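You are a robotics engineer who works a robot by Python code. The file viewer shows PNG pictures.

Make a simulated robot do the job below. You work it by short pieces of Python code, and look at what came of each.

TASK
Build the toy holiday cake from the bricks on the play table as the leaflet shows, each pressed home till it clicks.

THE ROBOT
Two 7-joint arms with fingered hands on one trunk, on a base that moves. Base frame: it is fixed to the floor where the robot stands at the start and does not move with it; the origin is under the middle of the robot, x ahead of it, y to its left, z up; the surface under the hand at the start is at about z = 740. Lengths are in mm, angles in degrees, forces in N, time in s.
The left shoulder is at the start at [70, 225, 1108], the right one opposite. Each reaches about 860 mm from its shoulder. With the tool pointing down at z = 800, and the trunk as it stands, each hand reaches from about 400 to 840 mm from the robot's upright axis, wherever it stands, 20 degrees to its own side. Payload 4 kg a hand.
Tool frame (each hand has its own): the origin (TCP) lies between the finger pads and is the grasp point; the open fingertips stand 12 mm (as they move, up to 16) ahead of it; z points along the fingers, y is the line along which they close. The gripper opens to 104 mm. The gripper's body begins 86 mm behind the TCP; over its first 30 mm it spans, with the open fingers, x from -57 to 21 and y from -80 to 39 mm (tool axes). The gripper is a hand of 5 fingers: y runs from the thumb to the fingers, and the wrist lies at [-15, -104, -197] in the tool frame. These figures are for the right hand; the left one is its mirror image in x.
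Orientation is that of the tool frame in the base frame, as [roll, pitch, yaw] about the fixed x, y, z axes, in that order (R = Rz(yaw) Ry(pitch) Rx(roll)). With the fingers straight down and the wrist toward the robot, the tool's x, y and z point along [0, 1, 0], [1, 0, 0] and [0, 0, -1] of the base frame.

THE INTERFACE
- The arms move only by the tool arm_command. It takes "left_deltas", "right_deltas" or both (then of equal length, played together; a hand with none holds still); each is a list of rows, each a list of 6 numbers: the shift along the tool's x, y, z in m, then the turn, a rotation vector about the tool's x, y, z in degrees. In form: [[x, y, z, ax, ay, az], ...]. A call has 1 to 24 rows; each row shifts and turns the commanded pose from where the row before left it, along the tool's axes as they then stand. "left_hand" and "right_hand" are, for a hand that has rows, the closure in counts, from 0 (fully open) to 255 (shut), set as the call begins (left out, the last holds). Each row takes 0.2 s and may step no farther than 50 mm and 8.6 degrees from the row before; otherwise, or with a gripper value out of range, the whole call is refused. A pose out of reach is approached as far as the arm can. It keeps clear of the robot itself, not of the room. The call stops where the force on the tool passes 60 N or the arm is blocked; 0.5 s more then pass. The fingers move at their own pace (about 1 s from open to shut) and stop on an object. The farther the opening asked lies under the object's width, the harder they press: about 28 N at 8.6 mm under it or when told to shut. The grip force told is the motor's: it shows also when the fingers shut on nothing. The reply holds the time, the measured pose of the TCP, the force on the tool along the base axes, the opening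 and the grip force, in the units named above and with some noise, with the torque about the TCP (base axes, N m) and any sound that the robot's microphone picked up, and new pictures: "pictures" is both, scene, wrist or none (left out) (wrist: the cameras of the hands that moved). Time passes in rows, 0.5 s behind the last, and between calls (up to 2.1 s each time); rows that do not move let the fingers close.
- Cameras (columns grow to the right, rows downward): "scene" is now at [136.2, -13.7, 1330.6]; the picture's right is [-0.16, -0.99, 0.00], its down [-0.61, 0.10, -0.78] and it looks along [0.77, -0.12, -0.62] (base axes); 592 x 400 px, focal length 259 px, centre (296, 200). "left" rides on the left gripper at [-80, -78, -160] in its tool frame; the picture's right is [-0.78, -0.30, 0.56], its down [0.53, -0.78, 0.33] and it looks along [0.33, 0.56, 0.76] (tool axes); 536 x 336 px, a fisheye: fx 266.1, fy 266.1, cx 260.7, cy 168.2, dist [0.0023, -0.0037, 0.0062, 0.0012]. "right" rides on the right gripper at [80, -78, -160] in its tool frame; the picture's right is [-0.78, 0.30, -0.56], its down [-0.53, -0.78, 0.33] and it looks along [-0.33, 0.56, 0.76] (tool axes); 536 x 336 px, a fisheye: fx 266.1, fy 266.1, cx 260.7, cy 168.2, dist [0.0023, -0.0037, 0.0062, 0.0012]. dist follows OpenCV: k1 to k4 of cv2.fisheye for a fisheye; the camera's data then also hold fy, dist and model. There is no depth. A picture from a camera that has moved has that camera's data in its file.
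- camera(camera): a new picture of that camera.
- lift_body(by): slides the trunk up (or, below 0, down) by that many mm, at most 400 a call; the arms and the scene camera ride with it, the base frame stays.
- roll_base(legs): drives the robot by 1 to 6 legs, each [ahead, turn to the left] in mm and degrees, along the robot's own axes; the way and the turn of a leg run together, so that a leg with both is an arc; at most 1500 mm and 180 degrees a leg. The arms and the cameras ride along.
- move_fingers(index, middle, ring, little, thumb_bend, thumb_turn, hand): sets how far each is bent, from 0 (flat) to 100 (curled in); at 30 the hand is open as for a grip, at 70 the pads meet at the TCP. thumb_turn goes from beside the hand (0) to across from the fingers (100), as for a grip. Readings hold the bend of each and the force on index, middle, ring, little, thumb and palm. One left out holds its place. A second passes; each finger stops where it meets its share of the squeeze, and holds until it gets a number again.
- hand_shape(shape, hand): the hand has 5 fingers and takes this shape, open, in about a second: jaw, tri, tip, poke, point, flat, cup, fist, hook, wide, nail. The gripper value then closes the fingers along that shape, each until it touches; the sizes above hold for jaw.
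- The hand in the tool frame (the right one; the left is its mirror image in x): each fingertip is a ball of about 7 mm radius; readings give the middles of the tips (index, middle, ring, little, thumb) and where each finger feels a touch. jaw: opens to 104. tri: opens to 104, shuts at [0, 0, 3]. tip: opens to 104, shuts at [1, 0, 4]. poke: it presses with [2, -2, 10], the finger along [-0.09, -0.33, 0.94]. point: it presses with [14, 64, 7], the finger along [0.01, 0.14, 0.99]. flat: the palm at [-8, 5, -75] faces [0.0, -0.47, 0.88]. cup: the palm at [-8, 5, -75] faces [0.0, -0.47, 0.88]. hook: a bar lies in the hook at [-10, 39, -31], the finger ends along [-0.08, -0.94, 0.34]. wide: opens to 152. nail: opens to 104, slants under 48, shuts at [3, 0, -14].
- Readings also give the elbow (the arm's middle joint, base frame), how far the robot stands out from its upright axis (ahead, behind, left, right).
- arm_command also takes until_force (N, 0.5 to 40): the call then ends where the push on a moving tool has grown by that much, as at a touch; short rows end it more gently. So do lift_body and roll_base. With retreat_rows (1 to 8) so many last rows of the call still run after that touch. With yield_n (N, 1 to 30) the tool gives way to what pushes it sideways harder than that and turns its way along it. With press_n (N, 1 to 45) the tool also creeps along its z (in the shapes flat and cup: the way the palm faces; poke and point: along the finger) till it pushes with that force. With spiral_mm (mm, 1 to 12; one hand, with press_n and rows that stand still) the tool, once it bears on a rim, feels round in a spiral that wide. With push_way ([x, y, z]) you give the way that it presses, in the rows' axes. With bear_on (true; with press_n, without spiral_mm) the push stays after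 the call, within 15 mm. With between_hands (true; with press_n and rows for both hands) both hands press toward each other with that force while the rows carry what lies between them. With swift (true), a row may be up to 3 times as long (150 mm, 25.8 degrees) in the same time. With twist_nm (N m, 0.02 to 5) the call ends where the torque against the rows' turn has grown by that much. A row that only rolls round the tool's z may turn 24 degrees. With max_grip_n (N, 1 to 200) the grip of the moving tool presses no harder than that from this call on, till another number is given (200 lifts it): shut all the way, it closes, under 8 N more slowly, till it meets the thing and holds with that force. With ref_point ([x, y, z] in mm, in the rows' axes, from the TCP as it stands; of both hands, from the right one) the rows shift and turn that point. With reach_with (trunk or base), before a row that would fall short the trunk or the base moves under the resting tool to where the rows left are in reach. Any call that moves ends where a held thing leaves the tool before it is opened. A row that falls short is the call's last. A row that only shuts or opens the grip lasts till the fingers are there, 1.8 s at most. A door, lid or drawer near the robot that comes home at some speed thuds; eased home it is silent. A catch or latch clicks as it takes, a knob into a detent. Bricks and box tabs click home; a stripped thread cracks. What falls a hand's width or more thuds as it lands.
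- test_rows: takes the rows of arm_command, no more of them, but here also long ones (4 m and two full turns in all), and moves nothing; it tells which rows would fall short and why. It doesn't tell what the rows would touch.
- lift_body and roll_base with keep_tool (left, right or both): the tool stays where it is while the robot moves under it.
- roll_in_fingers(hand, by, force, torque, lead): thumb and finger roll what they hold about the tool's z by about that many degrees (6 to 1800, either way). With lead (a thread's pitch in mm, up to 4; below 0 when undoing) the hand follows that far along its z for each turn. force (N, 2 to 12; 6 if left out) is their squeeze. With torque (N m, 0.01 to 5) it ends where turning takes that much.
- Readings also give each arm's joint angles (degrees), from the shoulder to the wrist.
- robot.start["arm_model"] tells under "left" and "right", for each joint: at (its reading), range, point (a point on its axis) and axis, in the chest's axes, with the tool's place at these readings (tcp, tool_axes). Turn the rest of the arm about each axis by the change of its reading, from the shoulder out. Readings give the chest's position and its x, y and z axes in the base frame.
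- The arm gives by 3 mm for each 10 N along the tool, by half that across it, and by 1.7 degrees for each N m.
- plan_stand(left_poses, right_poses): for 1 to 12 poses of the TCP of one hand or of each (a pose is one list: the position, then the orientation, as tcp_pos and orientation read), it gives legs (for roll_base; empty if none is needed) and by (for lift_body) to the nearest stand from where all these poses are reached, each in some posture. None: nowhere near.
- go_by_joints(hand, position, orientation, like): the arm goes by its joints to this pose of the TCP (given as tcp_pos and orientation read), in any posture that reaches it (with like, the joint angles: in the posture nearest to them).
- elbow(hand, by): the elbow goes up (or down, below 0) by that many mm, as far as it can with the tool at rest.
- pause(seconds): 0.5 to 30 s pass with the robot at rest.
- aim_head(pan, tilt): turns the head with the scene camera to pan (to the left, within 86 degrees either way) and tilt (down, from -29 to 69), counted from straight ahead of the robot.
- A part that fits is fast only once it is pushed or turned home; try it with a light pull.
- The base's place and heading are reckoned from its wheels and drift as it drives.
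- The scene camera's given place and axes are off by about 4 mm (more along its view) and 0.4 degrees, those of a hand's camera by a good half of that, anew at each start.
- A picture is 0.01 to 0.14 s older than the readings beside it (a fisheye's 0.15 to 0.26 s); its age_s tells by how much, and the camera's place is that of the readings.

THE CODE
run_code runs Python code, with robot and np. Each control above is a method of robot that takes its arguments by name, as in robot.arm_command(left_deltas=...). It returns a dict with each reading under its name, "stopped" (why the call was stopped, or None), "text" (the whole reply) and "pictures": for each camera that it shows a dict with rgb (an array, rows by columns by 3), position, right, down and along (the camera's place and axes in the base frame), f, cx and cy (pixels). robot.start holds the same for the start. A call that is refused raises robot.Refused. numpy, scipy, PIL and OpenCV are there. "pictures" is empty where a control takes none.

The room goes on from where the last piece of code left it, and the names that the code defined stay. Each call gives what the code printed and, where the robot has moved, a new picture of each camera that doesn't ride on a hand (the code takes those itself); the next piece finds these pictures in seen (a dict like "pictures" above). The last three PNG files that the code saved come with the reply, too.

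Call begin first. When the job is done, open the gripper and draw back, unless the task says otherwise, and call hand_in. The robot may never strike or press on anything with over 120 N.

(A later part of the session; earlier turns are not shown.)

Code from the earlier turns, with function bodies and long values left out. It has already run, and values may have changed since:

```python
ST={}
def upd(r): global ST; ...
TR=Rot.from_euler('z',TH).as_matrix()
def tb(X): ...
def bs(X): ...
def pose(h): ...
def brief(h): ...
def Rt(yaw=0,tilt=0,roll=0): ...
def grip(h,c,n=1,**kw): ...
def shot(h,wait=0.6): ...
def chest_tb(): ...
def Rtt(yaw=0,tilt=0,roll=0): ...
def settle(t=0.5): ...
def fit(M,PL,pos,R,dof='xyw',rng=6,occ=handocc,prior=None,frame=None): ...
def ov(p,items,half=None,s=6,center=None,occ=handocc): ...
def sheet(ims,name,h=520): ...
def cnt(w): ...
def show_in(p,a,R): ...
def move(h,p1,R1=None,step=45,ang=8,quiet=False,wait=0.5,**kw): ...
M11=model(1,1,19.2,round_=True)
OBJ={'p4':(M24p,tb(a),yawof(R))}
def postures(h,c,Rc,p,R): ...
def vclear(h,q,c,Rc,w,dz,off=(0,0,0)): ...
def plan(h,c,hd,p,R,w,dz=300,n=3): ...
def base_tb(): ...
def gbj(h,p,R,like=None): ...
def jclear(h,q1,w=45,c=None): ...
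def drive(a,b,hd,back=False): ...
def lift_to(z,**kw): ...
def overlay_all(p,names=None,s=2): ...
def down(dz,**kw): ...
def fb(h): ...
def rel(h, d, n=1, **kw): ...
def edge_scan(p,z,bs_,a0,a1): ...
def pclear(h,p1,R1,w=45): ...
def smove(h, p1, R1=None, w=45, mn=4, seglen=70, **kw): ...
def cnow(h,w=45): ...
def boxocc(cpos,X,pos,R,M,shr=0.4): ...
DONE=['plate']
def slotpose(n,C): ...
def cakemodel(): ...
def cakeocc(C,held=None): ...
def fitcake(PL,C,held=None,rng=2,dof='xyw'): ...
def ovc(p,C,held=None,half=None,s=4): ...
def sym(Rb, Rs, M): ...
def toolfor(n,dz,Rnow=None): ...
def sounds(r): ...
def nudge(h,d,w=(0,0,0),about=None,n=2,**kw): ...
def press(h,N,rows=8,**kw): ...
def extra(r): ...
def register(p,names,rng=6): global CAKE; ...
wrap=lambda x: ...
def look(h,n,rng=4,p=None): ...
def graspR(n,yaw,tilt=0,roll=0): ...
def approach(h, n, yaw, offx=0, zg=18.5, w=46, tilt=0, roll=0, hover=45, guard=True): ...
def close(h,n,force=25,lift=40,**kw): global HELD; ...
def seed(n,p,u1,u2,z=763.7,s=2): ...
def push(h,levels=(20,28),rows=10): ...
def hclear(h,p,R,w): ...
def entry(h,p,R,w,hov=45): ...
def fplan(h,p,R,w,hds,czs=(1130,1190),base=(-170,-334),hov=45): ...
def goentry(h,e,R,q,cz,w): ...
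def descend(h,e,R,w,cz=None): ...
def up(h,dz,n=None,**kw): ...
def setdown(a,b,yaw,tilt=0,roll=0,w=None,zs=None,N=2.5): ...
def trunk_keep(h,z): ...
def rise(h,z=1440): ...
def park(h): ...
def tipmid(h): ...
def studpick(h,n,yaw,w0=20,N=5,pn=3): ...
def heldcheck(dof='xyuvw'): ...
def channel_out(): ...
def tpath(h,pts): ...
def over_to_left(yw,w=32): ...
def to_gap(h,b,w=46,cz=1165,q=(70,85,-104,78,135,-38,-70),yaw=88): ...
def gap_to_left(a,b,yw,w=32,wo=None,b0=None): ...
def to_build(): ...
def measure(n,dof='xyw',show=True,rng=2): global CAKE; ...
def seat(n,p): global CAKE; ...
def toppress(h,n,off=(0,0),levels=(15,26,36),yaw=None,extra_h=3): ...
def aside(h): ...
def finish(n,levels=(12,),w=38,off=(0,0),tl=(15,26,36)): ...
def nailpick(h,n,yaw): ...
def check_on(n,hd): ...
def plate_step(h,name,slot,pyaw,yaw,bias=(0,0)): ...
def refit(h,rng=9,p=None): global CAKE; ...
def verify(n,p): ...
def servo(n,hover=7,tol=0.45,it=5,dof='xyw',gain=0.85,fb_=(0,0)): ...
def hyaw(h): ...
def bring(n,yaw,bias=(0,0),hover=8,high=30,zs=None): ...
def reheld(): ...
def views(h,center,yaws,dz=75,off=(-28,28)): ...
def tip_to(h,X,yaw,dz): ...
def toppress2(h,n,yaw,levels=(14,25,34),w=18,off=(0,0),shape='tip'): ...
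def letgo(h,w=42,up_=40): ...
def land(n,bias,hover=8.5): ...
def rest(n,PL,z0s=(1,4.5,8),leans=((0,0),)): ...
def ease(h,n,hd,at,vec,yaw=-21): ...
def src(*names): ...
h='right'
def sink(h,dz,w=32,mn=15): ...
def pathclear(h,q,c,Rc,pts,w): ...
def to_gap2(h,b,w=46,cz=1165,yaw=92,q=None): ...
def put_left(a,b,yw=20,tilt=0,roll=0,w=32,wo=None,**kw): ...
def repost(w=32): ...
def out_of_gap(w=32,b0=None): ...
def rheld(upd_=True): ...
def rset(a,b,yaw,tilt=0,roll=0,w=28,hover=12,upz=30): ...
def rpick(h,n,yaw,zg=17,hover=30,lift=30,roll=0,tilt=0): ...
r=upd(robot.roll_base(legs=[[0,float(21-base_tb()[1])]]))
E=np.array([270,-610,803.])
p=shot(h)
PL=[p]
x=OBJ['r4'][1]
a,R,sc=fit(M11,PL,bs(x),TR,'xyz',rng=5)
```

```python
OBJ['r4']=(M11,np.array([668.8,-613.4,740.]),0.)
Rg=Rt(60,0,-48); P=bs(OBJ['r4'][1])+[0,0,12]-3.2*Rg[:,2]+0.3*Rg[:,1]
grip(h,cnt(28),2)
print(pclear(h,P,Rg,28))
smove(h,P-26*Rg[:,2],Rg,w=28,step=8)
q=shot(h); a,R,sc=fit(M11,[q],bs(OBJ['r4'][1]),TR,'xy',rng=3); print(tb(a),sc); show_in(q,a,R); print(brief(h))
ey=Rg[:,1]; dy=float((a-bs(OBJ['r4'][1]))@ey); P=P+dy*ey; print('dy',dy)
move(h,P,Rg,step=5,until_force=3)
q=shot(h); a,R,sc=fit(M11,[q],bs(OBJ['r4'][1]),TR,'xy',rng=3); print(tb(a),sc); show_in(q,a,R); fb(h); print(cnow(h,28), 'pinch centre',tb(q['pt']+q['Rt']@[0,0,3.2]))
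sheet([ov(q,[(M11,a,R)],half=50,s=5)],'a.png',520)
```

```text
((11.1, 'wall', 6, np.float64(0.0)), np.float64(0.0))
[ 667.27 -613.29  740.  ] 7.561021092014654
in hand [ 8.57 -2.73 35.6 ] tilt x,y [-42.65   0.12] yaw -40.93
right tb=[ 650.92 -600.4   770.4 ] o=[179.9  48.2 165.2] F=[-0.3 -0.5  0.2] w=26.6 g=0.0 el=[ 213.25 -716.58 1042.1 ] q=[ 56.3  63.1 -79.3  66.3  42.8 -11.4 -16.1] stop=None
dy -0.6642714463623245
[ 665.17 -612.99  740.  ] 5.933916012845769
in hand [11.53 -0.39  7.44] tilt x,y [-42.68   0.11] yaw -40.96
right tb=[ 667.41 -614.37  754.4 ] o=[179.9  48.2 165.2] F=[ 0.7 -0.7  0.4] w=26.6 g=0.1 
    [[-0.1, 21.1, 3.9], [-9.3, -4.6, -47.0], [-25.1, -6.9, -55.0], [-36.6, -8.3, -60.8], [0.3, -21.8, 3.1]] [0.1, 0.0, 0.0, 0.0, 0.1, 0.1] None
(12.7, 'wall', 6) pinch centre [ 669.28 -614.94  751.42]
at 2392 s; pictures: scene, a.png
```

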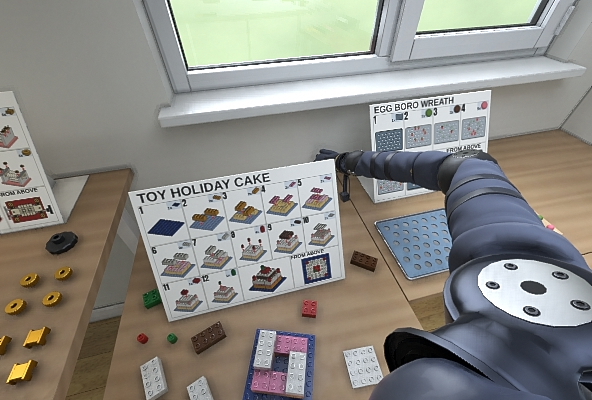

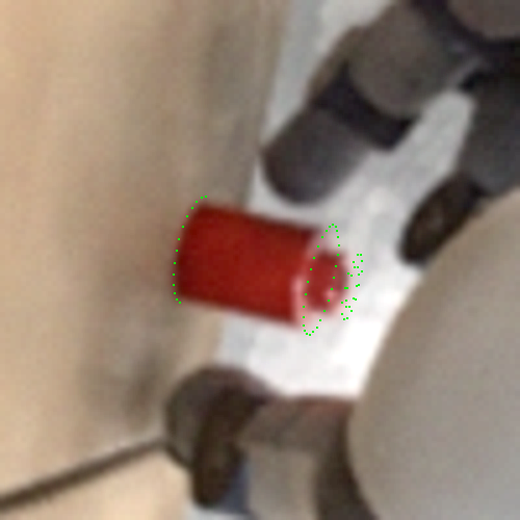

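```python
grip(h,255,3,max_grip_n=5); settle(); fb(h)
q=shot(h); a,R,sc=fit(M11,[q],bs(OBJ['r4'][1]),TR,'xy',rng=3); print(tb(a),sc); show_in(q,a,R)
sheet([ov(q,[(M11,a,R)],half=50,s=5)],'a.png',520)
```

```text
right tb=[ 667.47 -614.17  754.6 ] o=[179.9  48.2 165.2] F=[ 0.8 -0.4 -0.7] w=9.9 g=5.2 
    [[1.3, 11.4, 3.4], [-7.5, -3.1, -57.9], [-24.7, -7.4, -63.0], [-36.6, -5.6, -69.0], [0.5, -14.6, 2.9]] [5.8, 0.1, 0.0, 0.0, 5.8, 0.1] [[0.6, 6.2, 3.4], None, None, None, [-0.4, -9.0, 3.0]]
[ 664.05 -617.06  740.  ] 6.59489419242417
in hand [10.98 -4.65  8.38] tilt x,y [-42.68   0.12] yaw -40.96
at 2395 s; pictures: scene, a.png
```

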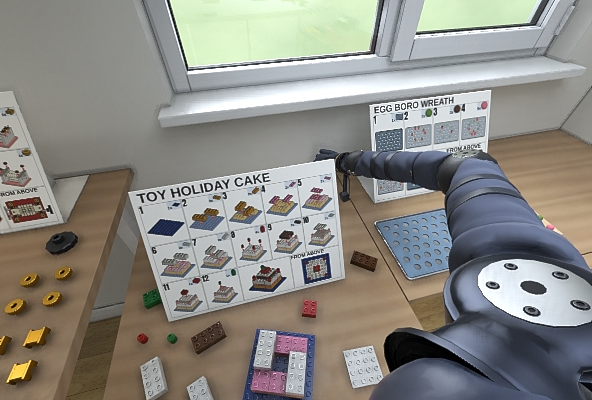

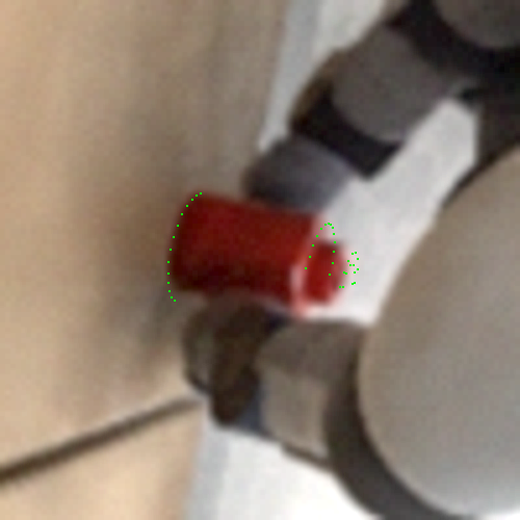

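```python
pt,Rr=pose(h); HELD=dict(h=h,M=M11,t=np.array([0.1,-1.4,3.2])+11.8*(Rr.T@[0,0,-1.]),R=Rr.T@TR,n='r4')
for P in ([560,-585],[540,-590],[520,-595]):
    print(P,[(yw,hclear(h,np.r_[P,757],Rtt(yw),32),) for yw in (25,45,65)],hclear(h,np.r_[P,756],Rtt(60,0,-48),20))
nudge(h,TR@[-4,0,8],n=4); settle(); im0=heldcheck()
smove(h,bs([600,-605,768]),Rt(60,0,-48),w=20,step=10); im1=heldcheck(); print(brief(h),cnow(h,20)); sheet([im0,im1],'a.png',420)
```

```text
[560, -585] [(25, (43.0, 'eleaf', 26)), (45, (22.3, 'eleaf', 27)), (65, (-0.4, 'eleaf', 28))] (48.6, 'leaf', 33)
[540, -590] [(25, (38.5, 'leaf', 33)), (45, (28.7, 'eleaf', 27)), (65, (9.5, 'eleaf', 27))] (38.7, 'leaf', 33)
[520, -595] [(25, (25.5, 'leaf', 33)), (45, (33.1, 'eleaf', 26)), (65, (18.1, 'eleaf', 27))] (32.7, 'leaf', 33)
in hand [10.73 -4.1   9.01] tilt x,y [-42.71   0.07] yaw -41.01
  w 9.1 [5.7, 0.1, 0.1, 0.0, 5.8, 0.1] sc 6.9
in hand [11.02 -3.97  8.73] tilt x,y [-42.71   0.07] yaw -41.01
  w 9.1 [5.8, 0.0, 0.1, 0.0, 5.8, 0.1] sc 8.9
right tb=[ 599.85 -604.01  766.  ] o=[179.7  47.6 165.1] F=[0.7 0.9 0.1] w=9.1 g=5.0 el=[ 176.77 -755.41 1033.4 ] q=[ 40.6  69.3 -63.5  80.   27.1 -16.4  -4.1] stop=None (56.4, 'eleaf', 26)
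at 2400 s; pictures: scene, a.png
```

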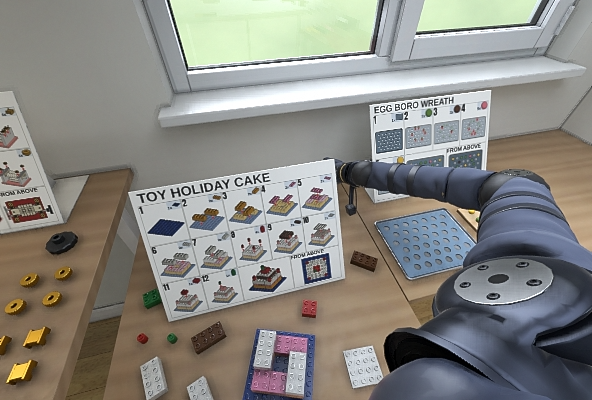

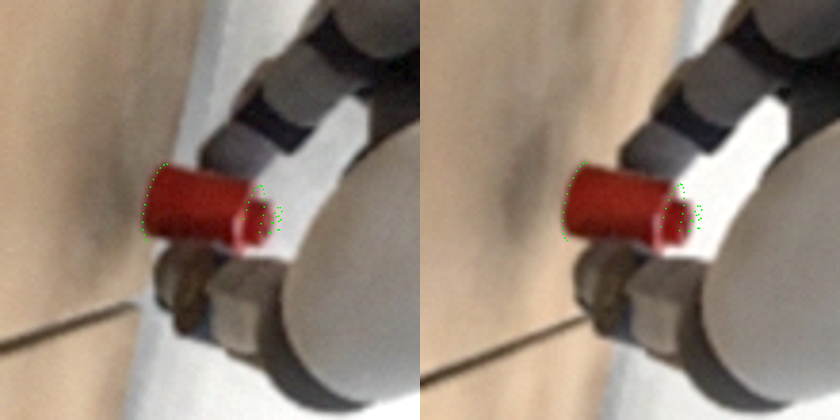

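```python
im=rset(530,-595,60,roll=-48,w=30,hover=6,upz=34); print(brief(h),cnow(h,30))
smove(h,bs([528,-595,797]),Rt(52,0,-22),w=32,step=10,ang=4)
upd(robot.hand_shape(shape='tri',hand=h)); grip(h,cnt(32),3)
smove(h,bs([530,-595,792]),Rt(45),w=32,step=10,ang=4); print(brief(h),cnow(h,30))
p,a,R=look(h,'r4',rng=6); sheet([im,ov(p,[(M11,a,R)],half=50,s=5)],'a.png',420)
```

```text
STOP stopped in row 6 (right hand): the force on the tool changed by as much as was asked; the commanded pose now l
down at [ 528.68 -593.91  754.9 ] expected z 754.0 [0.2, 0.1, 2.2]
r4 [ 528.19 -596.33] 0.0 moved [-1.81 -1.33] sc 6.9
right tb=[ 528.64 -594.42  788.5 ] o=[-179.6   48.3  165.6] F=[-0.3 -0.7  0.1] w=30.7 g=0.1 el=[ 137.91 -788.92 1058.6 ] q=[ 22.9  78.5 -49.9 100.4   9.8 -25.3  14.5] stop=None (27.5, 'leaf', 33)
right tb=[ 530.03 -595.42  791.2 ] o=[179.9   0.2 150.5] F=[-0.9  0.7 -0.7] w=33.5 g=0.0 el=[ 172.66 -762.06 1053.8 ] q=[ 43.3  72.  -52.8  73.7 100.6 -46.4 -36. ] stop=None (38.0, 'eleaf', 26)
r4 [ 527.92 -595.26] 0.0 moved [-0.27  1.07] sc 6.6
at 2420 s; pictures: scene, a.png
```

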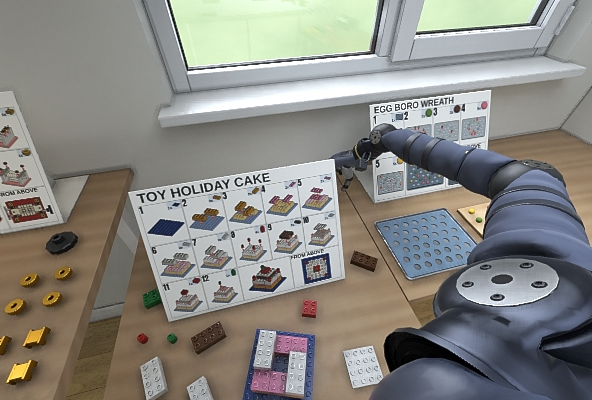

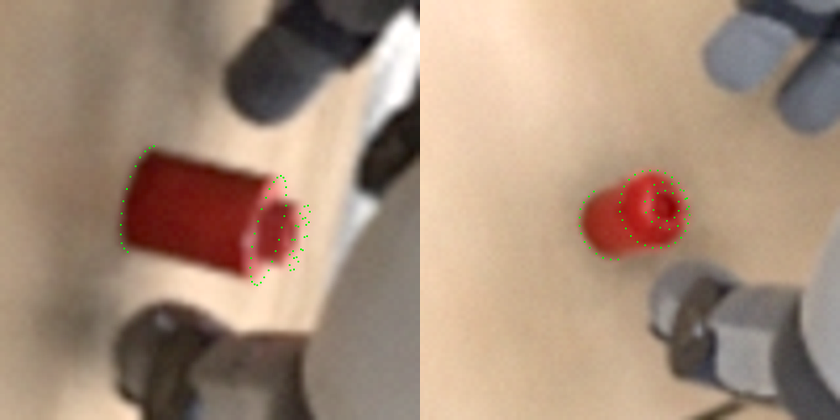

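```python
ims=rpick(h,'r4',45,lift=42)
smove(h,bs([490,-602,803]),Rt(66),w=20,step=15,ang=5)
smove(h,bs([270,-610,803]),Rt(76),w=20,step=15); print(brief(h))
trunk_keep(h,1320); print(brief(h))
for yw in (76,60,45): print(yw,tpath(h,[([160,-550,805],Rt(yw)),([160,-550,755],Rt(yw))]))
im=setdown(160,-550,70,w=28,zs=803); sheet([ims[1],im],'a.png',420)
```

```text
r4 [ 527.5  -594.17] 0.0 moved [-0.42  1.1 ] sc 6.9
r4 [ 528.64 -595.44] 0.0 moved [ 1.14 -1.27] sc 5.4
r4 [ 529.03 -595.11] 0.0 moved [0.39 0.32] sc 5.7
in hand [-0.3  -0.26 17.12] tilt x,y [ 0.21 -0.15] yaw -44.86
right tb=[ 529.19 -595.81  757.6 ] o=[-179.8   -0.2  150.4] F=[-0.2  0.3  0.4] w=9.6 g=6.6 
    [[7.2, 9.6, 3.8], [-9.1, 10.9, 3.4], [-25.3, -5.9, -64.6], [-37.3, -6.5, -69.4], [0.7, -13.4, 3.3]] [3.0, 3.2, 0.0, 0.1, 5.4, 0.1] [[4.3, 5.8, 3.9], [-5.9, 7.1, 2.5], None, None, [0.2, -7.2, 2.8]]
r4 [ 529.19 -594.75] 0.0 moved [0.16 0.37] sc 5.9
in hand [-0.11  0.2  17.06] tilt x,y [ 0.21 -0.16] yaw -44.86
in hand [-0.08  0.44 17.06] tilt x,y [ 0.21 -0.16] yaw -44.86
w 9.6 g 7.6 sc 7.034811747187261
in hand [-0.38  0.62 17.06] tilt x,y [ 0.21 -0.16] yaw -44.86
right tb=[ 272.79 -609.63  803.7 ] o=[ 180.    -0.1 -178.7] F=[ 0.5  0.7 -0.7] w=9.0 g=10.3 el=[  55.81 -813.35 1209.6 ] q=[ 31.3 108.9 -72.5 116.  142.8 -30.9 -87.8] stop=None
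right tb=[ 273.01 -608.44  802.2 ] o=[ 180.    -0.1 -178.7] F=[0.2 0.5 0. ] w=9.0 g=10.3 el=[ 121.98 -798.23 1264.9 ] q=[  25.9   82.9  -84.8   92.2  160.9  -21.5 -117.5] stop=None
76 every row is in reach
60 every row is in reach
45 every row is in reach
STOP stopped in row 8 (right hand): the force on the tool changed by as much as was asked; the commanded pose now l
down at [ 159.34 -547.68  756.7 ] expected z 757.1 [-0.1, 0.5, 1.2]
r4 [ 158.61 -548.53] 25.1 moved [-1.39  1.47] sc 6.7
at 2458 s; pictures: scene, a.png
```

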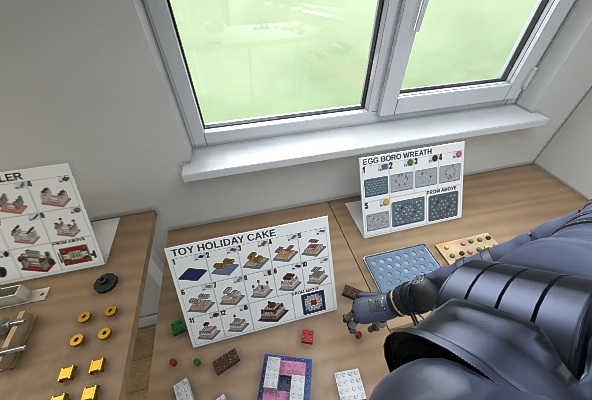

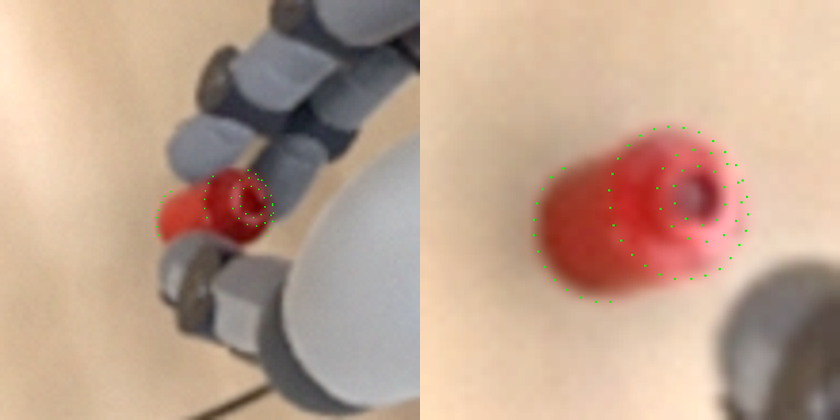

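```python
move(h,pose(h)[0]+[0,0,60]); rise(h); park(h)
to_build()
print(brief('right')); print(brief('left'))
move('right',bs([100,-450,1000]),Rt(45),step=25); move('right',bs([90,-330,930]),Rt(30),step=25)
p=shot('right'); overlay_all(p).save('a.png')
```

```text
park path (149.6, 'gus2_3', 16)
(array([-296.51, -318.73]), np.float64(0.24853096941739494))
right tb=[ 124.54 -580.02 1167.  ] o=[180.   -0.2 105.5] F=[ 0.3 -0.3  0.5] w=28.2 g=0.1 el=[ -94.06 -842.52 1215.7 ] q=[  56.5   66.2  -31.4  138.8   67.7 -100.1   57.2] stop=None
left tb=[ 122.55  -61.08 1170.9 ] o=[179.9   0.1 105.1] F=[ 0.1 -0.3  0. ] w=42.0 g=0.1 el=[ -95.19  200.81 1213.6 ] q=[  56.3   65.2  -30.2  138.4   67.9 -101.3   56.6] stop=None
at 2481 s; pictures: scene, a.png
```

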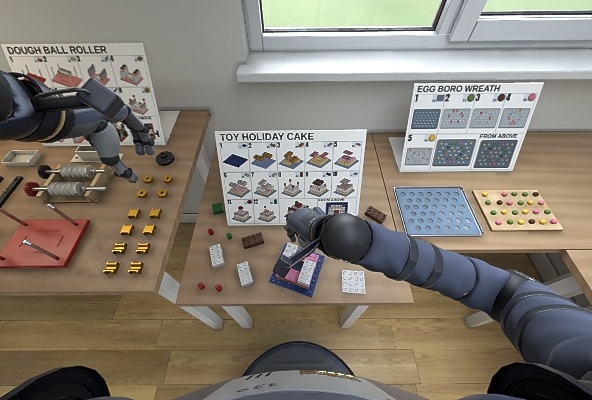

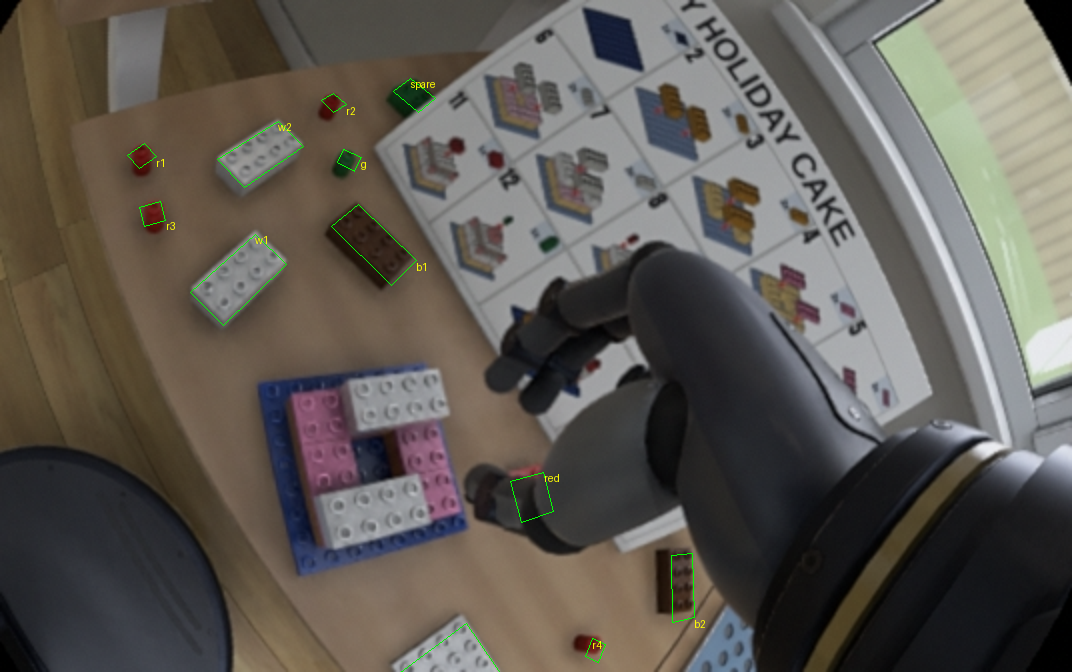

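```python
register(p,['w1','w2','b1','r1','r3','g','r2','b2'],rng=7); refit('right',p=p)
h='right'; grip(h,cnt(46),2,max_grip_n=25)
print(tpath(h,[([90,-250,880],Rt(70)),([79,-175,820],Rt(110)),([79,-175,757],Rt(110))]))
smove(h,bs([90,-250,880]),Rt(70),w=46,step=25,seglen=150)
approach(h,'w1',110,offx=-12); ims=close(h,'w1',lift=70); sheet(ims,'a.png',480)
```

```text
w1 [1.85 2.94] 7.2;  w2 [0.67 2.5 ] 7.2;  b1 [0.22 3.45] 7.4;  r1 [0.71 2.05] 7.8;  r3 [2.08 1.89] 6.8;  g [-0.79  2.27] 8.3;  r2 [-0.32  2.37] 8.8;
 reg dyaw 0.19 res [1.18 0.13 1.02 0.31 1.5  1.5  0.86]
cake [  97.97 -323.42] -20.3 7.4
every row is in reach
w1 [  81.19 -173.59] 20.3 moved [ 1.84 -0.98] sc 7.2
w1 [  80.92 -173.54] 20.4 moved [-0.27  0.05] sc 6.6
in hand [-12.63  -0.19  18.76] tilt x,y [-0.03  0.2 ] yaw -0.24
right tb=[  68.9  -178.61  758.6 ] o=[ 179.9   -0.1 -144.4] F=[ 0.2 -0.3  0.8] w=25.1 g=25.0 
    [[7.8, 19.8, 3.5], [-8.9, 20.4, 3.3], [-24.3, -6.0, -63.8], [-35.8, -6.7, -69.3], [0.2, -20.2, 2.4]] [12.7, 10.8, 0.0, 0.1, 23.5, 0.0] [[8.8, 16.2, 3.7], [-9.4, 15.4, 2.9], None, None, [0.0, -15.7, 1.8]]
w1 [  81.89 -173.79] 20.9 moved [ 0.97 -0.25] sc 6.3
in hand [-13.38  -0.69  18.7 ] tilt x,y [-0.03  0.2 ] yaw -0.73
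in hand [-13.64  -0.59  18.7 ] tilt x,y [-0.47  0.79] yaw -2.23
w 25.4 g 25.1 sc 5.53794947394188
at 2499 s; pictures: scene, a.png
```

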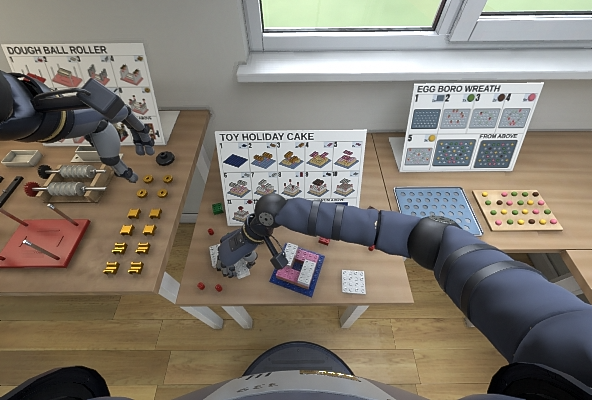

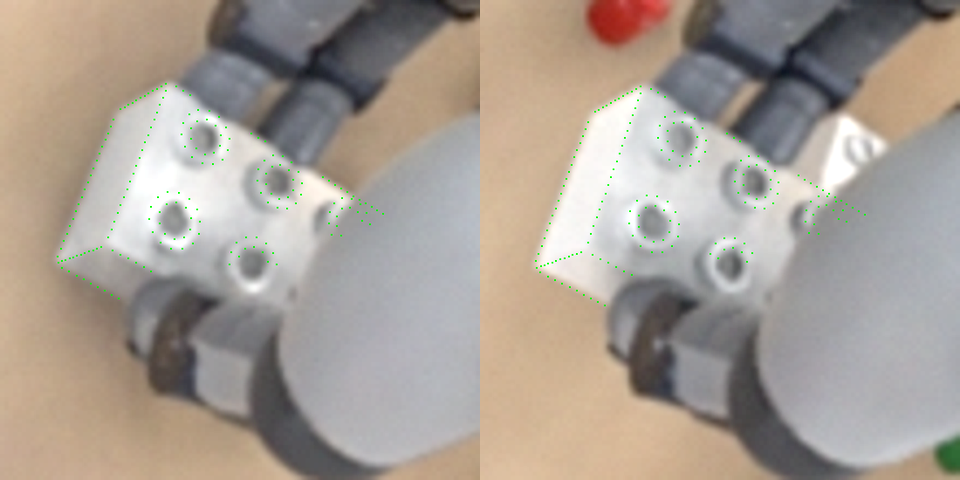

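```python
reheld(); pt,Rr=toolfor('wD',0,Rt(158)); print(tb(pt), tpath(h,[(tb(pt)+[0,0,70],Rr),(tb(pt),Rr)]))
m=bring('wD',158,bias=(-1.6,1.6)); sheet([m['im']],'a.png',560); print(brief(h))
```

```text
in hand [-13.69  -0.49  18.7 ] tilt x,y [-0.36  0.74] yaw -2.22
[  67.99 -309.97  790.62] every row is in reach
wD: go [  4.33  -1.84 -30.53] turn -0.3 sc 6.7 8.3 cake [  99.1  -324.94] -20.3
wD: go [  1.82  -1.4  -31.32] turn 0.3 sc 6.8 8.5 cake [  99.39 -325.56] -20.3
wD: go [ 2.29  0.47 -6.14] turn 0.7 sc 6.9 8.3 cake [  98.94 -326.04] -20.1
wD: go [ 0.56 -0.4  -6.61] turn 0.1 sc 6.5 8.4 cake [  98.89 -325.58] -20.1
wD: go [-0.07  0.03 -6.49] turn 0.8 sc 6.9 8.4 cake [  99.78 -326.95] -20.4
wD: go [ 0.56  0.49 -7.7 ] turn 0.4 sc 6.4 8.3 cake [  99.71 -325.7 ] -20.4
right tb=[  68.18 -309.92  798.5 ] o=[179.5   0.4 -95.6] F=[ 0.   0.7 -1. ] w=23.7 g=25.3 el=[  29.77 -599.21 1083.3 ] q=[  52.    12.3  -86.    73.9   92.9  -81.3 -102.1] stop=None
at 2515 s; pictures: scene, a.png
```

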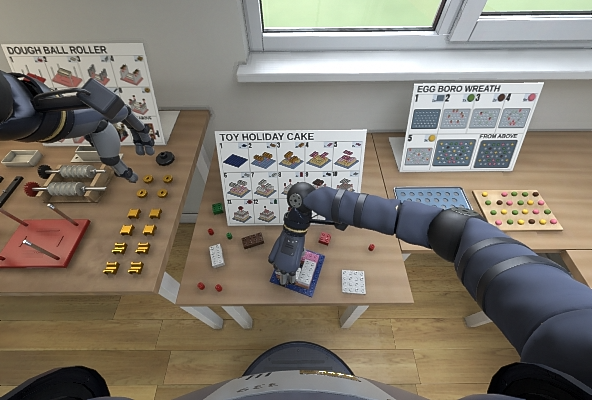

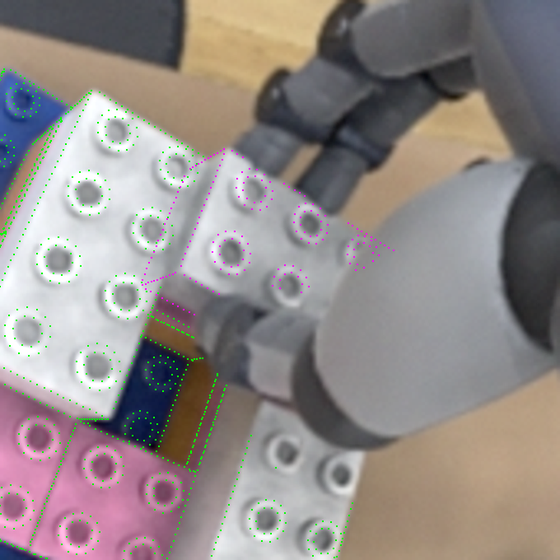

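```python
ok,hd,ims=finish('wD',levels=(12,),w=38); print(ok); good=check_on('wD',hd); print(good); sheet(ims,'a.png',520)
```

```text
STOP stopped in row 7 (right hand): the force on the tool changed by as much as was asked; the commanded pose now l
wD: go [-0.02 -0.89 -4.11] turn -0.9 sc 7.0 8.5 cake [  99.42 -326.1 ] -20.3
12 [] z 793.6 [0.9, -2.6, 11.2] [13.3, 11.2, 0.1, 0.0, 25.1, 0.0]
wD height 2.7 lean (cake axes) [1.24 2.83] 7.1
wD height 3.1 lean (cake axes) [ 0.52 -0.61] 7.7
False
rests off by [ 0.27 -0.54] 0.1 7.7
True
at 2527 s; pictures: scene, a.png
```

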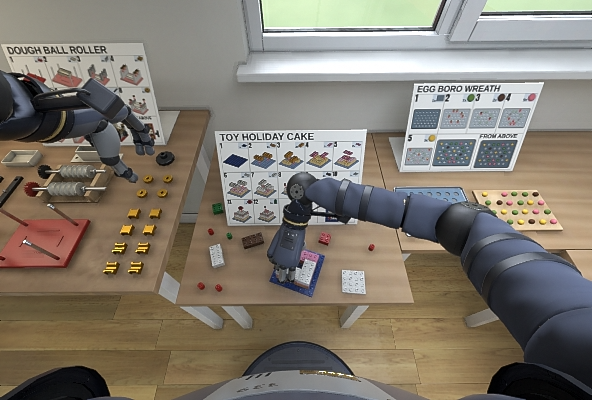

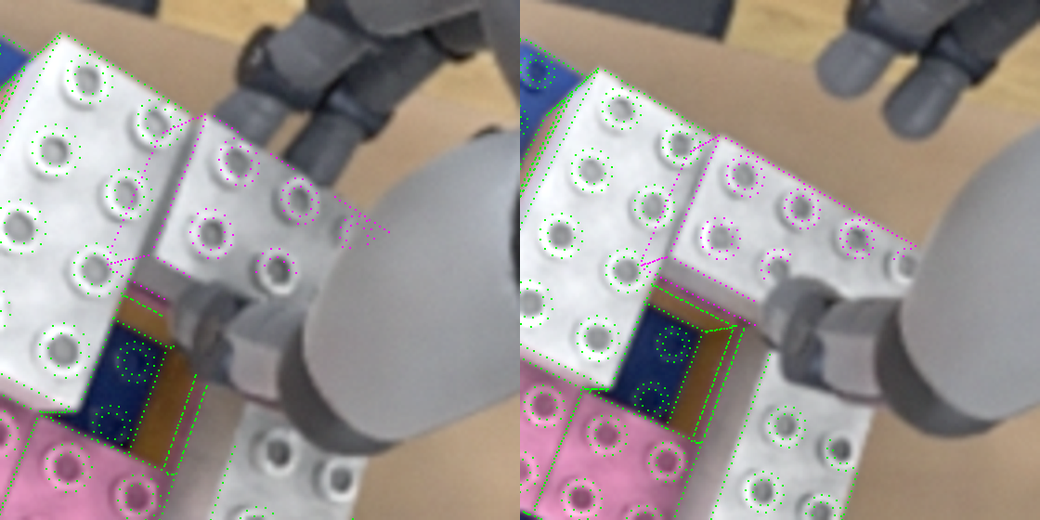

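```python
up(h,15)
ok,im=toppress2('right','wD',68,levels=(14,26,36)); print(ok); sheet([im],'a.png',520)
```

```text
STOP stopped in row 6 (right hand): the force on the tool changed by as much as was asked; the commanded pose now l
14 [] z 804.0 [-0.8, -1.3, 13.4] [5.0, 0.0, 0.0, 0.0, 10.6, 0.0]
26 [] z 802.2 [-0.4, -2.9, 26.0] [5.8, 0.0, 0.0, 0.0, 21.2, 0.1]
36 ['heard: click'] z 801.4 [1.0, -5.3, 37.0] [8.9, 0.1, 0.0, 0.1, 30.3, 0.0]
[1.8, 10.0, 2.1] [1.0, -13.6, 1.5]
STOP stopped in row 3 (right hand): the held thing left the tool; the commanded pose is now the measured one
cake [  97.42 -325.15] -19.7 6.7
wD height -0.8 lean (cake axes) [ 2.09 -0.12] 5.5
True
at 2552 s; pictures: scene, a.png
```

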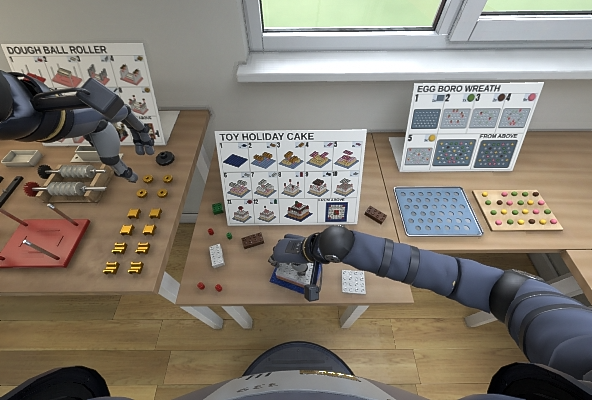

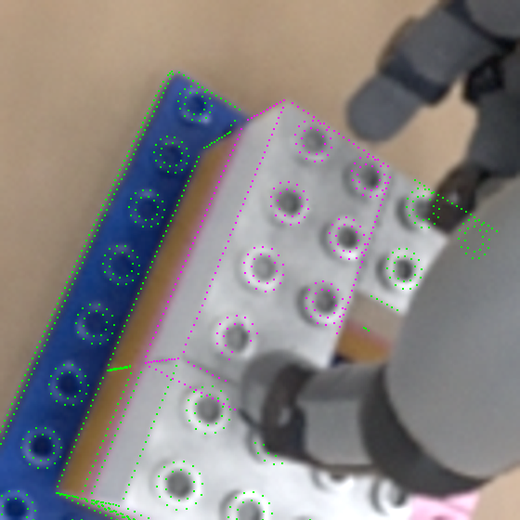

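```python
DONE.append('wD'); del OBJ['w1']; up(h,30)
upd(robot.hand_shape(shape='tri',hand=h)); grip(h,cnt(46),2,max_grip_n=25)
t=tpath(h,[([120,-180,880],Rt(95)),([125,-86,820],Rt(109)),([125,-86,757],Rt(109))]); print(t)
for n in ('r1','r2','r3','g'):
    x=OBJ[n][1]; print(n,[(yw,tpath(h,[([120,-180,880],Rt(75)),(x+[0,0,70],Rt(yw)),(x+[0,0,16],Rt(yw))])[:12]) for yw in (45,70,95)])
if t.startswith('every'):
    smove(h,bs([120,-180,880]),Rt(95),w=46,step=25,seglen=150)
    approach(h,'w2',109,offx=-12); ims=close(h,'w2',lift=80); sheet(ims,'a.png',480)
```

```text
right hand would fall short: row 3 (row 3: the arm would meet the robot's body; short by 46.0 mm and 0.0 degrees; the last pose is in reach with the trunk moved by -100.0 mm; with reach_with the robot looks for a place from which the rows are in reach)
r1 [(45, 'right hand w'), (70, 'every row is'), (95, 'right hand w')]
r2 [(45, 'right hand w'), (70, 'right hand w'), (95, 'right hand w')]
r3 [(45, 'every row is'), (70, 'every row is'), (95, 'every row is')]
g [(45, 'every row is'), (70, 'every row is'), (95, 'right hand w')]
at 2556 s; pictures: scene
```

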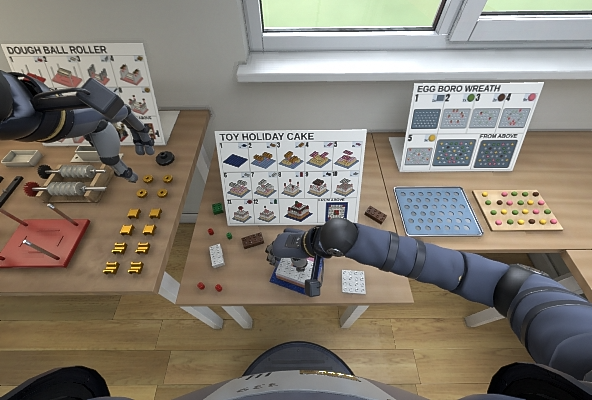

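```python
c,Rc=chest_tb(); print(c, vclear('left',ST['left_joint angles'],c-[0,0,100],Rc,50,100))
move(h,bs([110,-260,880]),Rt(85),step=25)
trunk_keep(h,c[2]-100); print(brief(h))
t=tpath(h,[([120,-180,880],Rt(95)),([125,-86,820],Rt(109)),([125,-86,757],Rt(109))]); print(t)
if t.startswith('every'):
    smove(h,bs([120,-180,880]),Rt(95),w=46,step=25,seglen=150)
    approach(h,'w2',109,offx=-12); ims=close(h,'w2',lift=80); sheet(ims,'a.png',480); print(brief(h))
```

```text
[-298.72 -321.43 1280.2 ] (146.4, 'lpins', 43)
right tb=[ 110.29 -261.54  878.9 ] o=[ 180.    -0.1 -169.4] F=[-0.4 -0.3 -0.1] w=44.2 g=0.1 el=[  32.96 -659.36 1004.9 ] q=[ 54.7  22.6 -68.9 109.8  65.8 -68.6  -8.4] stop=None
every row is in reach
w2 [137.44 -82.46] 18.8 moved [ 0.77 -0.8 ] sc 7.3
w2 [137.8 -83.4] 18.9 moved [ 0.37 -0.94] sc 6.8
w2 [137.59 -83.11] 19.0 moved [-0.21  0.29] sc 6.7
in hand [-12.1    0.73  18.93] tilt x,y [-0.02 -0.17] yaw -0.48
right tb=[126.09 -87.92 759.2 ] o=[-179.8    0.  -145.9] F=[-0.6  0.   0.1] w=23.9 g=25.2 
    [[8.6, 20.0, 3.5], [-10.0, 21.4, 4.5], [-25.4, -6.1, -64.1], [-36.9, -6.2, -69.6], [-0.3, -20.4, 3.3]] [13.0, 11.0, 0.1, 0.0, 24.0, 0.1] [[8.8, 15.8, 4.1], [-9.8, 17.2, 4.1], None, None, [0.3, -14.9, 2.5]]
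w2 [137.87 -82.83] 21.2 moved [0.28 0.28] sc 5.9
in hand [-12.45   0.79  18.93] tilt x,y [-0.02 -0.17] yaw -2.69
in hand [-12.5    0.76  18.93] tilt x,y [0.17 0.06] yaw -3.03
w 23.7 g 24.9 sc 5.565195660777035
right tb=[126.73 -87.48 836.9 ] o=[-179.8    0.  -145.9] F=[-0.3  0.6 -0.7] w=23.7 g=24.9 el=[  72.24 -472.25 1055.3 ] q=[ 67.6  -9.5 -86.1  64.8  90.4 -57.9 -41.9] stop=None
at 2577 s; pictures: scene, a.png
```

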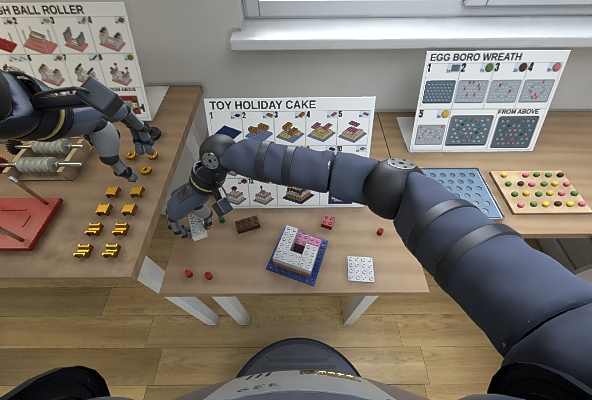

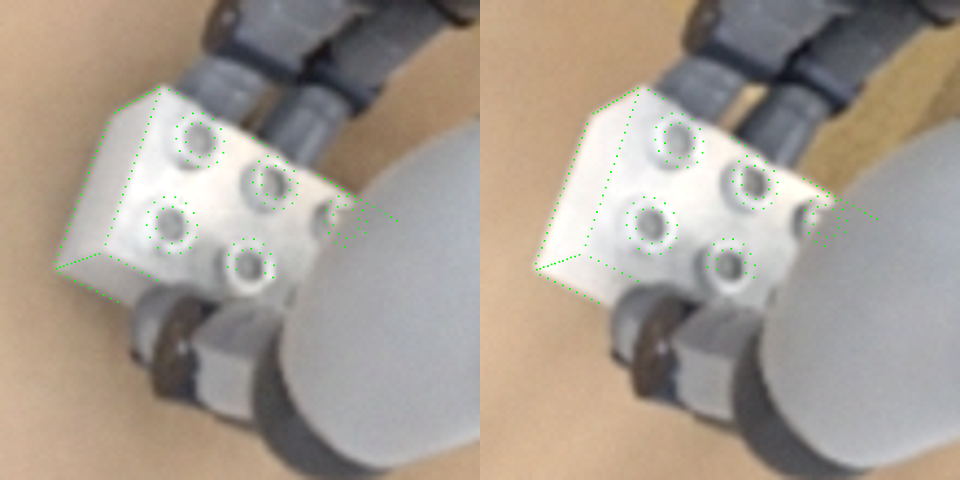

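```python
smove(h,bs([120,-260,865]),Rt(60),w=32,step=25,seglen=150); trunk_keep(h,1280); reheld()
pt,Rr=toolfor('wC',0,Rt(-20)); print(tb(pt), tpath(h,[(tb(pt)+[0,0,70],Rr),(tb(pt),Rr)]))
m=bring('wC',-20,bias=(1.6,-1.6)); sheet([m['im']],'a.png',560); print(brief(h))
```

```text
in hand [-12.45   0.42  18.93] tilt x,y [-0.54 -0.91] yaw -1.29
[ 126.6  -339.21  790.81] every row is in reach
wC: go [ -2.27   4.66 -31.54] turn -1.9 sc 5.5 7.2 cake [  98.51 -323.71] -19.9
wC: go [ -1.63   0.94 -30.47] turn 0.3 sc 5.4 6.9 cake [  98.18 -323.76] -20.0
wC: go [-1.3   0.07 -7.78] turn 1.5 sc 5.5 7.1 cake [  98.12 -323.92] -20.2
wC: go [-0.79  0.01 -9.16] turn -1.0 sc 5.6 7.3 cake [  98.26 -324.04] -20.1
wC: go [-0.55  0.14 -7.95] turn -0.5 sc 6.0 7.5 cake [  98.14 -323.4 ] -20.4
wC: go [-0.38  0.33 -6.91] turn -0.4 sc 5.9 7.4 cake [  97.87 -323.23] -20.6
right tb=[ 126.78 -338.47  798.8 ] o=[-179.1    0.7   82.4] F=[ 0.8 -0.1 -0.1] w=23.7 g=24.2 el=[ -44.75 -610.76 1012.  ] q=[ 33.9  14.7 -80.6  98.3   0.3 -97.6  99.2] stop=None
at 2600 s; pictures: scene, a.png
```

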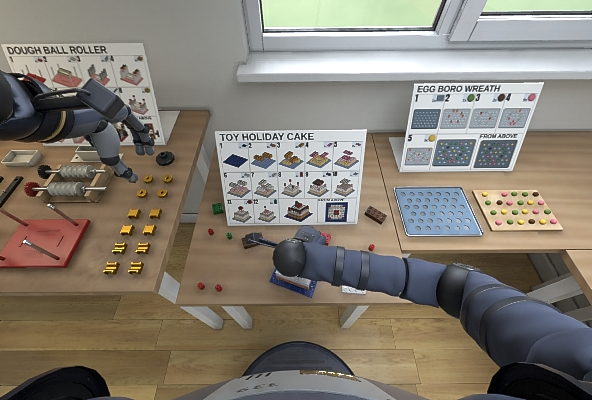

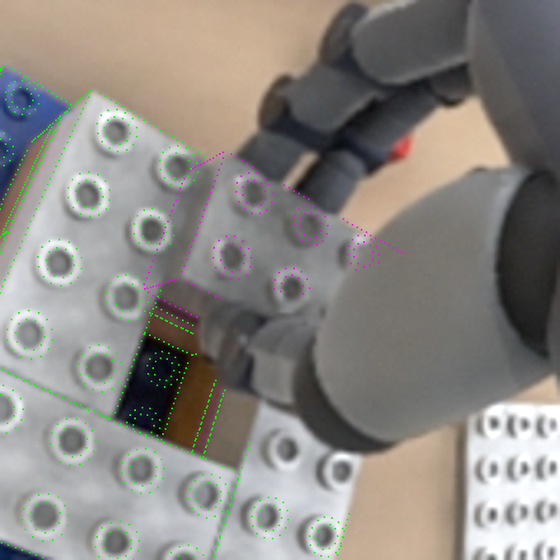

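```python
ok,hd,ims=finish('wC',levels=(12,),w=38); print(ok); good=check_on('wC',hd); print(good)
if good and not ok:
    up(h,15); ok,im=toppress2('right','wC',68,levels=(14,26,36)); print(ok); ims.append(im)
sheet(ims,'a.png',460)
```

```text
STOP stopped in row 8 (right hand): the force on the tool changed by as much as was asked; the commanded pose now l
wC: go [-0.81 -0.18 -2.64] turn -0.5 sc 6.3 7.3 cake [  97.8 -323.6] -20.7
12 [] z 791.3 [-0.4, -0.6, 12.3] [13.4, 12.8, 0.0, 0.0, 26.0, 0.0]
wC height 1.9 lean (cake axes) [1.65 1.5 ] 6.0
wC height 2.4 lean (cake axes) [0.98 1.84] 6.5
False
rests off by [-0.31  1.13] 0.1 6.5
True
STOP stopped in row 6 (right hand): the force on the tool changed by as much as was asked; the commanded pose now l
14 [] z 804.0 [0.3, -2.8, 11.5] [4.9, 0.0, 0.1, 0.1, 8.4, 0.1]
26 ['heard: click'] z 803.2 [-0.6, -3.2, 25.1] [6.2, 0.0, 0.0, 0.1, 20.3, 0.0]
[1.0, 10.7, 3.0] [0.0, -14.2, 1.5]
cake [  95.9 -326.6] -21.4 7.7
wC height -1.4 lean (cake axes) [1.49 2.07] 6.9
True
at 2634 s; pictures: scene, a.png
```

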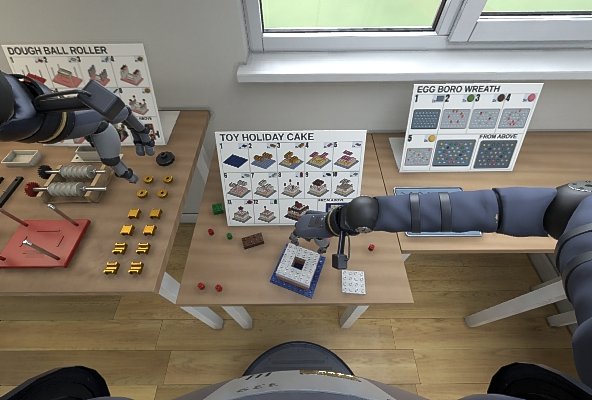

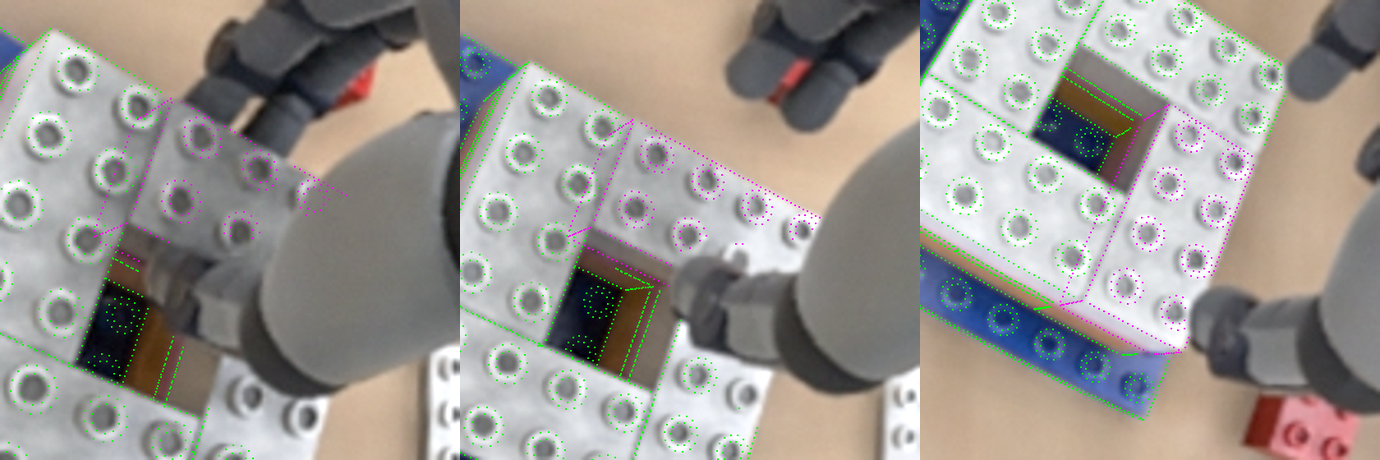

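```python
DONE.append('wC'); del OBJ['w2']; up(h,30)
upd(robot.hand_shape(shape='tri',hand=h)); grip(h,cnt(50),2,max_grip_n=10)
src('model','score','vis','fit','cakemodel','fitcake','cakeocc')
move(h,bs([150,-500,870]),Rt(60),step=25)
V=views(h,bs(OBJ['r4'][1]),(90,30,-30),dz=42,off=(-12,12))
a,R,sc=fit(M11,V,bs(OBJ['r4'][1]),TR,'xyz',rng=5); print(tb(a),sc); sheet([ov(q,[(M11,a,R)],half=25,s=9) for q in V],'a.png',450)
```

```text
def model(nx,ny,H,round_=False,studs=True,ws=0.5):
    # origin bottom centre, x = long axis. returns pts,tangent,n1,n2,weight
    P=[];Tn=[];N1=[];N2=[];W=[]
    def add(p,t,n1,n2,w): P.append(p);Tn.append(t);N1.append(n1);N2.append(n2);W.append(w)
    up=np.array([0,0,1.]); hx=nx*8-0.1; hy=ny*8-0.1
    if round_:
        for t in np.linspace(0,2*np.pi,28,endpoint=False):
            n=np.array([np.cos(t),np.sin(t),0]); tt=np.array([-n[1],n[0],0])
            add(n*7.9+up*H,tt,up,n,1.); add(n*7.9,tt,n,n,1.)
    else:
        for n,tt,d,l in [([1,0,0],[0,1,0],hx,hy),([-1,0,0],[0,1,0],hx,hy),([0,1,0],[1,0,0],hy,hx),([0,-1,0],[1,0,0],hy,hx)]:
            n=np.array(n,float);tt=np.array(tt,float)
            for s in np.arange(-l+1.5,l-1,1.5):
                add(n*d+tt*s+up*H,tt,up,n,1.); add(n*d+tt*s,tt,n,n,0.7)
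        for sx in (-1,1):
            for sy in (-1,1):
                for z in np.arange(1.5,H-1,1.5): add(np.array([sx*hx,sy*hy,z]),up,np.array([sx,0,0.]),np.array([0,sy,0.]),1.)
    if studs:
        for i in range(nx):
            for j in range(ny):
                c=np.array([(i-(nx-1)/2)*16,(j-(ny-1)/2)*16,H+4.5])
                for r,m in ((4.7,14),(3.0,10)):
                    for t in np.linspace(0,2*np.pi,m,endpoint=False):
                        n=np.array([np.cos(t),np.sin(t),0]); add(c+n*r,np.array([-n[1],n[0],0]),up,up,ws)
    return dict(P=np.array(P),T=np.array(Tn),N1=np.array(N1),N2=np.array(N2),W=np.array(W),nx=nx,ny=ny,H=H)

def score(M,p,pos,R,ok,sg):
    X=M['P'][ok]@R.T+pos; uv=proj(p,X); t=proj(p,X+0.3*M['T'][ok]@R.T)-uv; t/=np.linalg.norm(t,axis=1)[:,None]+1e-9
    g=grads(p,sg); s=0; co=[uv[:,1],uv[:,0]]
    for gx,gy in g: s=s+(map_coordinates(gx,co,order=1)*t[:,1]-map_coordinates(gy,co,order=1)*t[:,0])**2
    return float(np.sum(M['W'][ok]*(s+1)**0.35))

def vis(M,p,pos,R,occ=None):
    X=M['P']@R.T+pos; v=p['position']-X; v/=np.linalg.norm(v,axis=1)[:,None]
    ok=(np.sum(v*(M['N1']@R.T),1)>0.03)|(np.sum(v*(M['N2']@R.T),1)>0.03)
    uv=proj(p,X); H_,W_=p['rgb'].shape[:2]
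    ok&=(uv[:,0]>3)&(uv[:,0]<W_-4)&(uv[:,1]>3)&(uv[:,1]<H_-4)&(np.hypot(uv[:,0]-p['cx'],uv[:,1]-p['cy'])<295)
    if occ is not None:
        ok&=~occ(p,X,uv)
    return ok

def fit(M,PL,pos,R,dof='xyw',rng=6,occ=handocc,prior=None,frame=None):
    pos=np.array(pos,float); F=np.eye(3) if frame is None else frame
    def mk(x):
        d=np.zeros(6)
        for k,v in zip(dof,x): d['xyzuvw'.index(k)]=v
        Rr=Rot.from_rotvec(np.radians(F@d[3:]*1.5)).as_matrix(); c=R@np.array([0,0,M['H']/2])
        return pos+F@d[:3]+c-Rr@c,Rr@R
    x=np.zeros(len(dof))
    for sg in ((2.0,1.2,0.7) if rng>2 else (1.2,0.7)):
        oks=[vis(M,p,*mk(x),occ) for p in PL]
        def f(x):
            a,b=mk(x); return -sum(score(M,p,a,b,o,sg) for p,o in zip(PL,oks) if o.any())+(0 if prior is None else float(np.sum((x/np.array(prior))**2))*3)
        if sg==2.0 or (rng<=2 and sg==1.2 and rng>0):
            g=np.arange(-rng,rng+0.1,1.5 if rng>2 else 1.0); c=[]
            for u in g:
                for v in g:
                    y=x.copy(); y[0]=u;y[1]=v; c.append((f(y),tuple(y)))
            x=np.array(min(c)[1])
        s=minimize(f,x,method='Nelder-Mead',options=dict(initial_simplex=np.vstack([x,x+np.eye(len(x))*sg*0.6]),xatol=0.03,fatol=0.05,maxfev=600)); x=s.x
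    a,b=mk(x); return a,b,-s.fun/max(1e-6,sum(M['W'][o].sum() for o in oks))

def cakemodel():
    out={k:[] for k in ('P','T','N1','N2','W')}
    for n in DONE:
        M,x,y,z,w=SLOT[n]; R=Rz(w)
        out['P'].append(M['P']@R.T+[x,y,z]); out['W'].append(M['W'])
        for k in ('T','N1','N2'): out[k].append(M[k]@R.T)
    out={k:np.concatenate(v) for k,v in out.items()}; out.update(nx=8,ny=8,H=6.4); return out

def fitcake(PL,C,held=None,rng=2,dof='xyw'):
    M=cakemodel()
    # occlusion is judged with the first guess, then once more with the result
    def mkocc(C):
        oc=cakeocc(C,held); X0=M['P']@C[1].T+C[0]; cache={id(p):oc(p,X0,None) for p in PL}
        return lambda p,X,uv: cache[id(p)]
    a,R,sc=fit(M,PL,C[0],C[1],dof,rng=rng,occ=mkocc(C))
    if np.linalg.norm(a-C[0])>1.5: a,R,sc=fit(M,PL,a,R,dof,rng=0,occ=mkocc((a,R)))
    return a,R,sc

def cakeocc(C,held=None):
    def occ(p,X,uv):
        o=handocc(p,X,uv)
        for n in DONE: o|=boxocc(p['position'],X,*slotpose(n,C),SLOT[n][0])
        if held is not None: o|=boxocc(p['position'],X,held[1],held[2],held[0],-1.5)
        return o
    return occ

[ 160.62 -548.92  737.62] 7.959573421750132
at 2650 s; pictures: scene, a.png
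```

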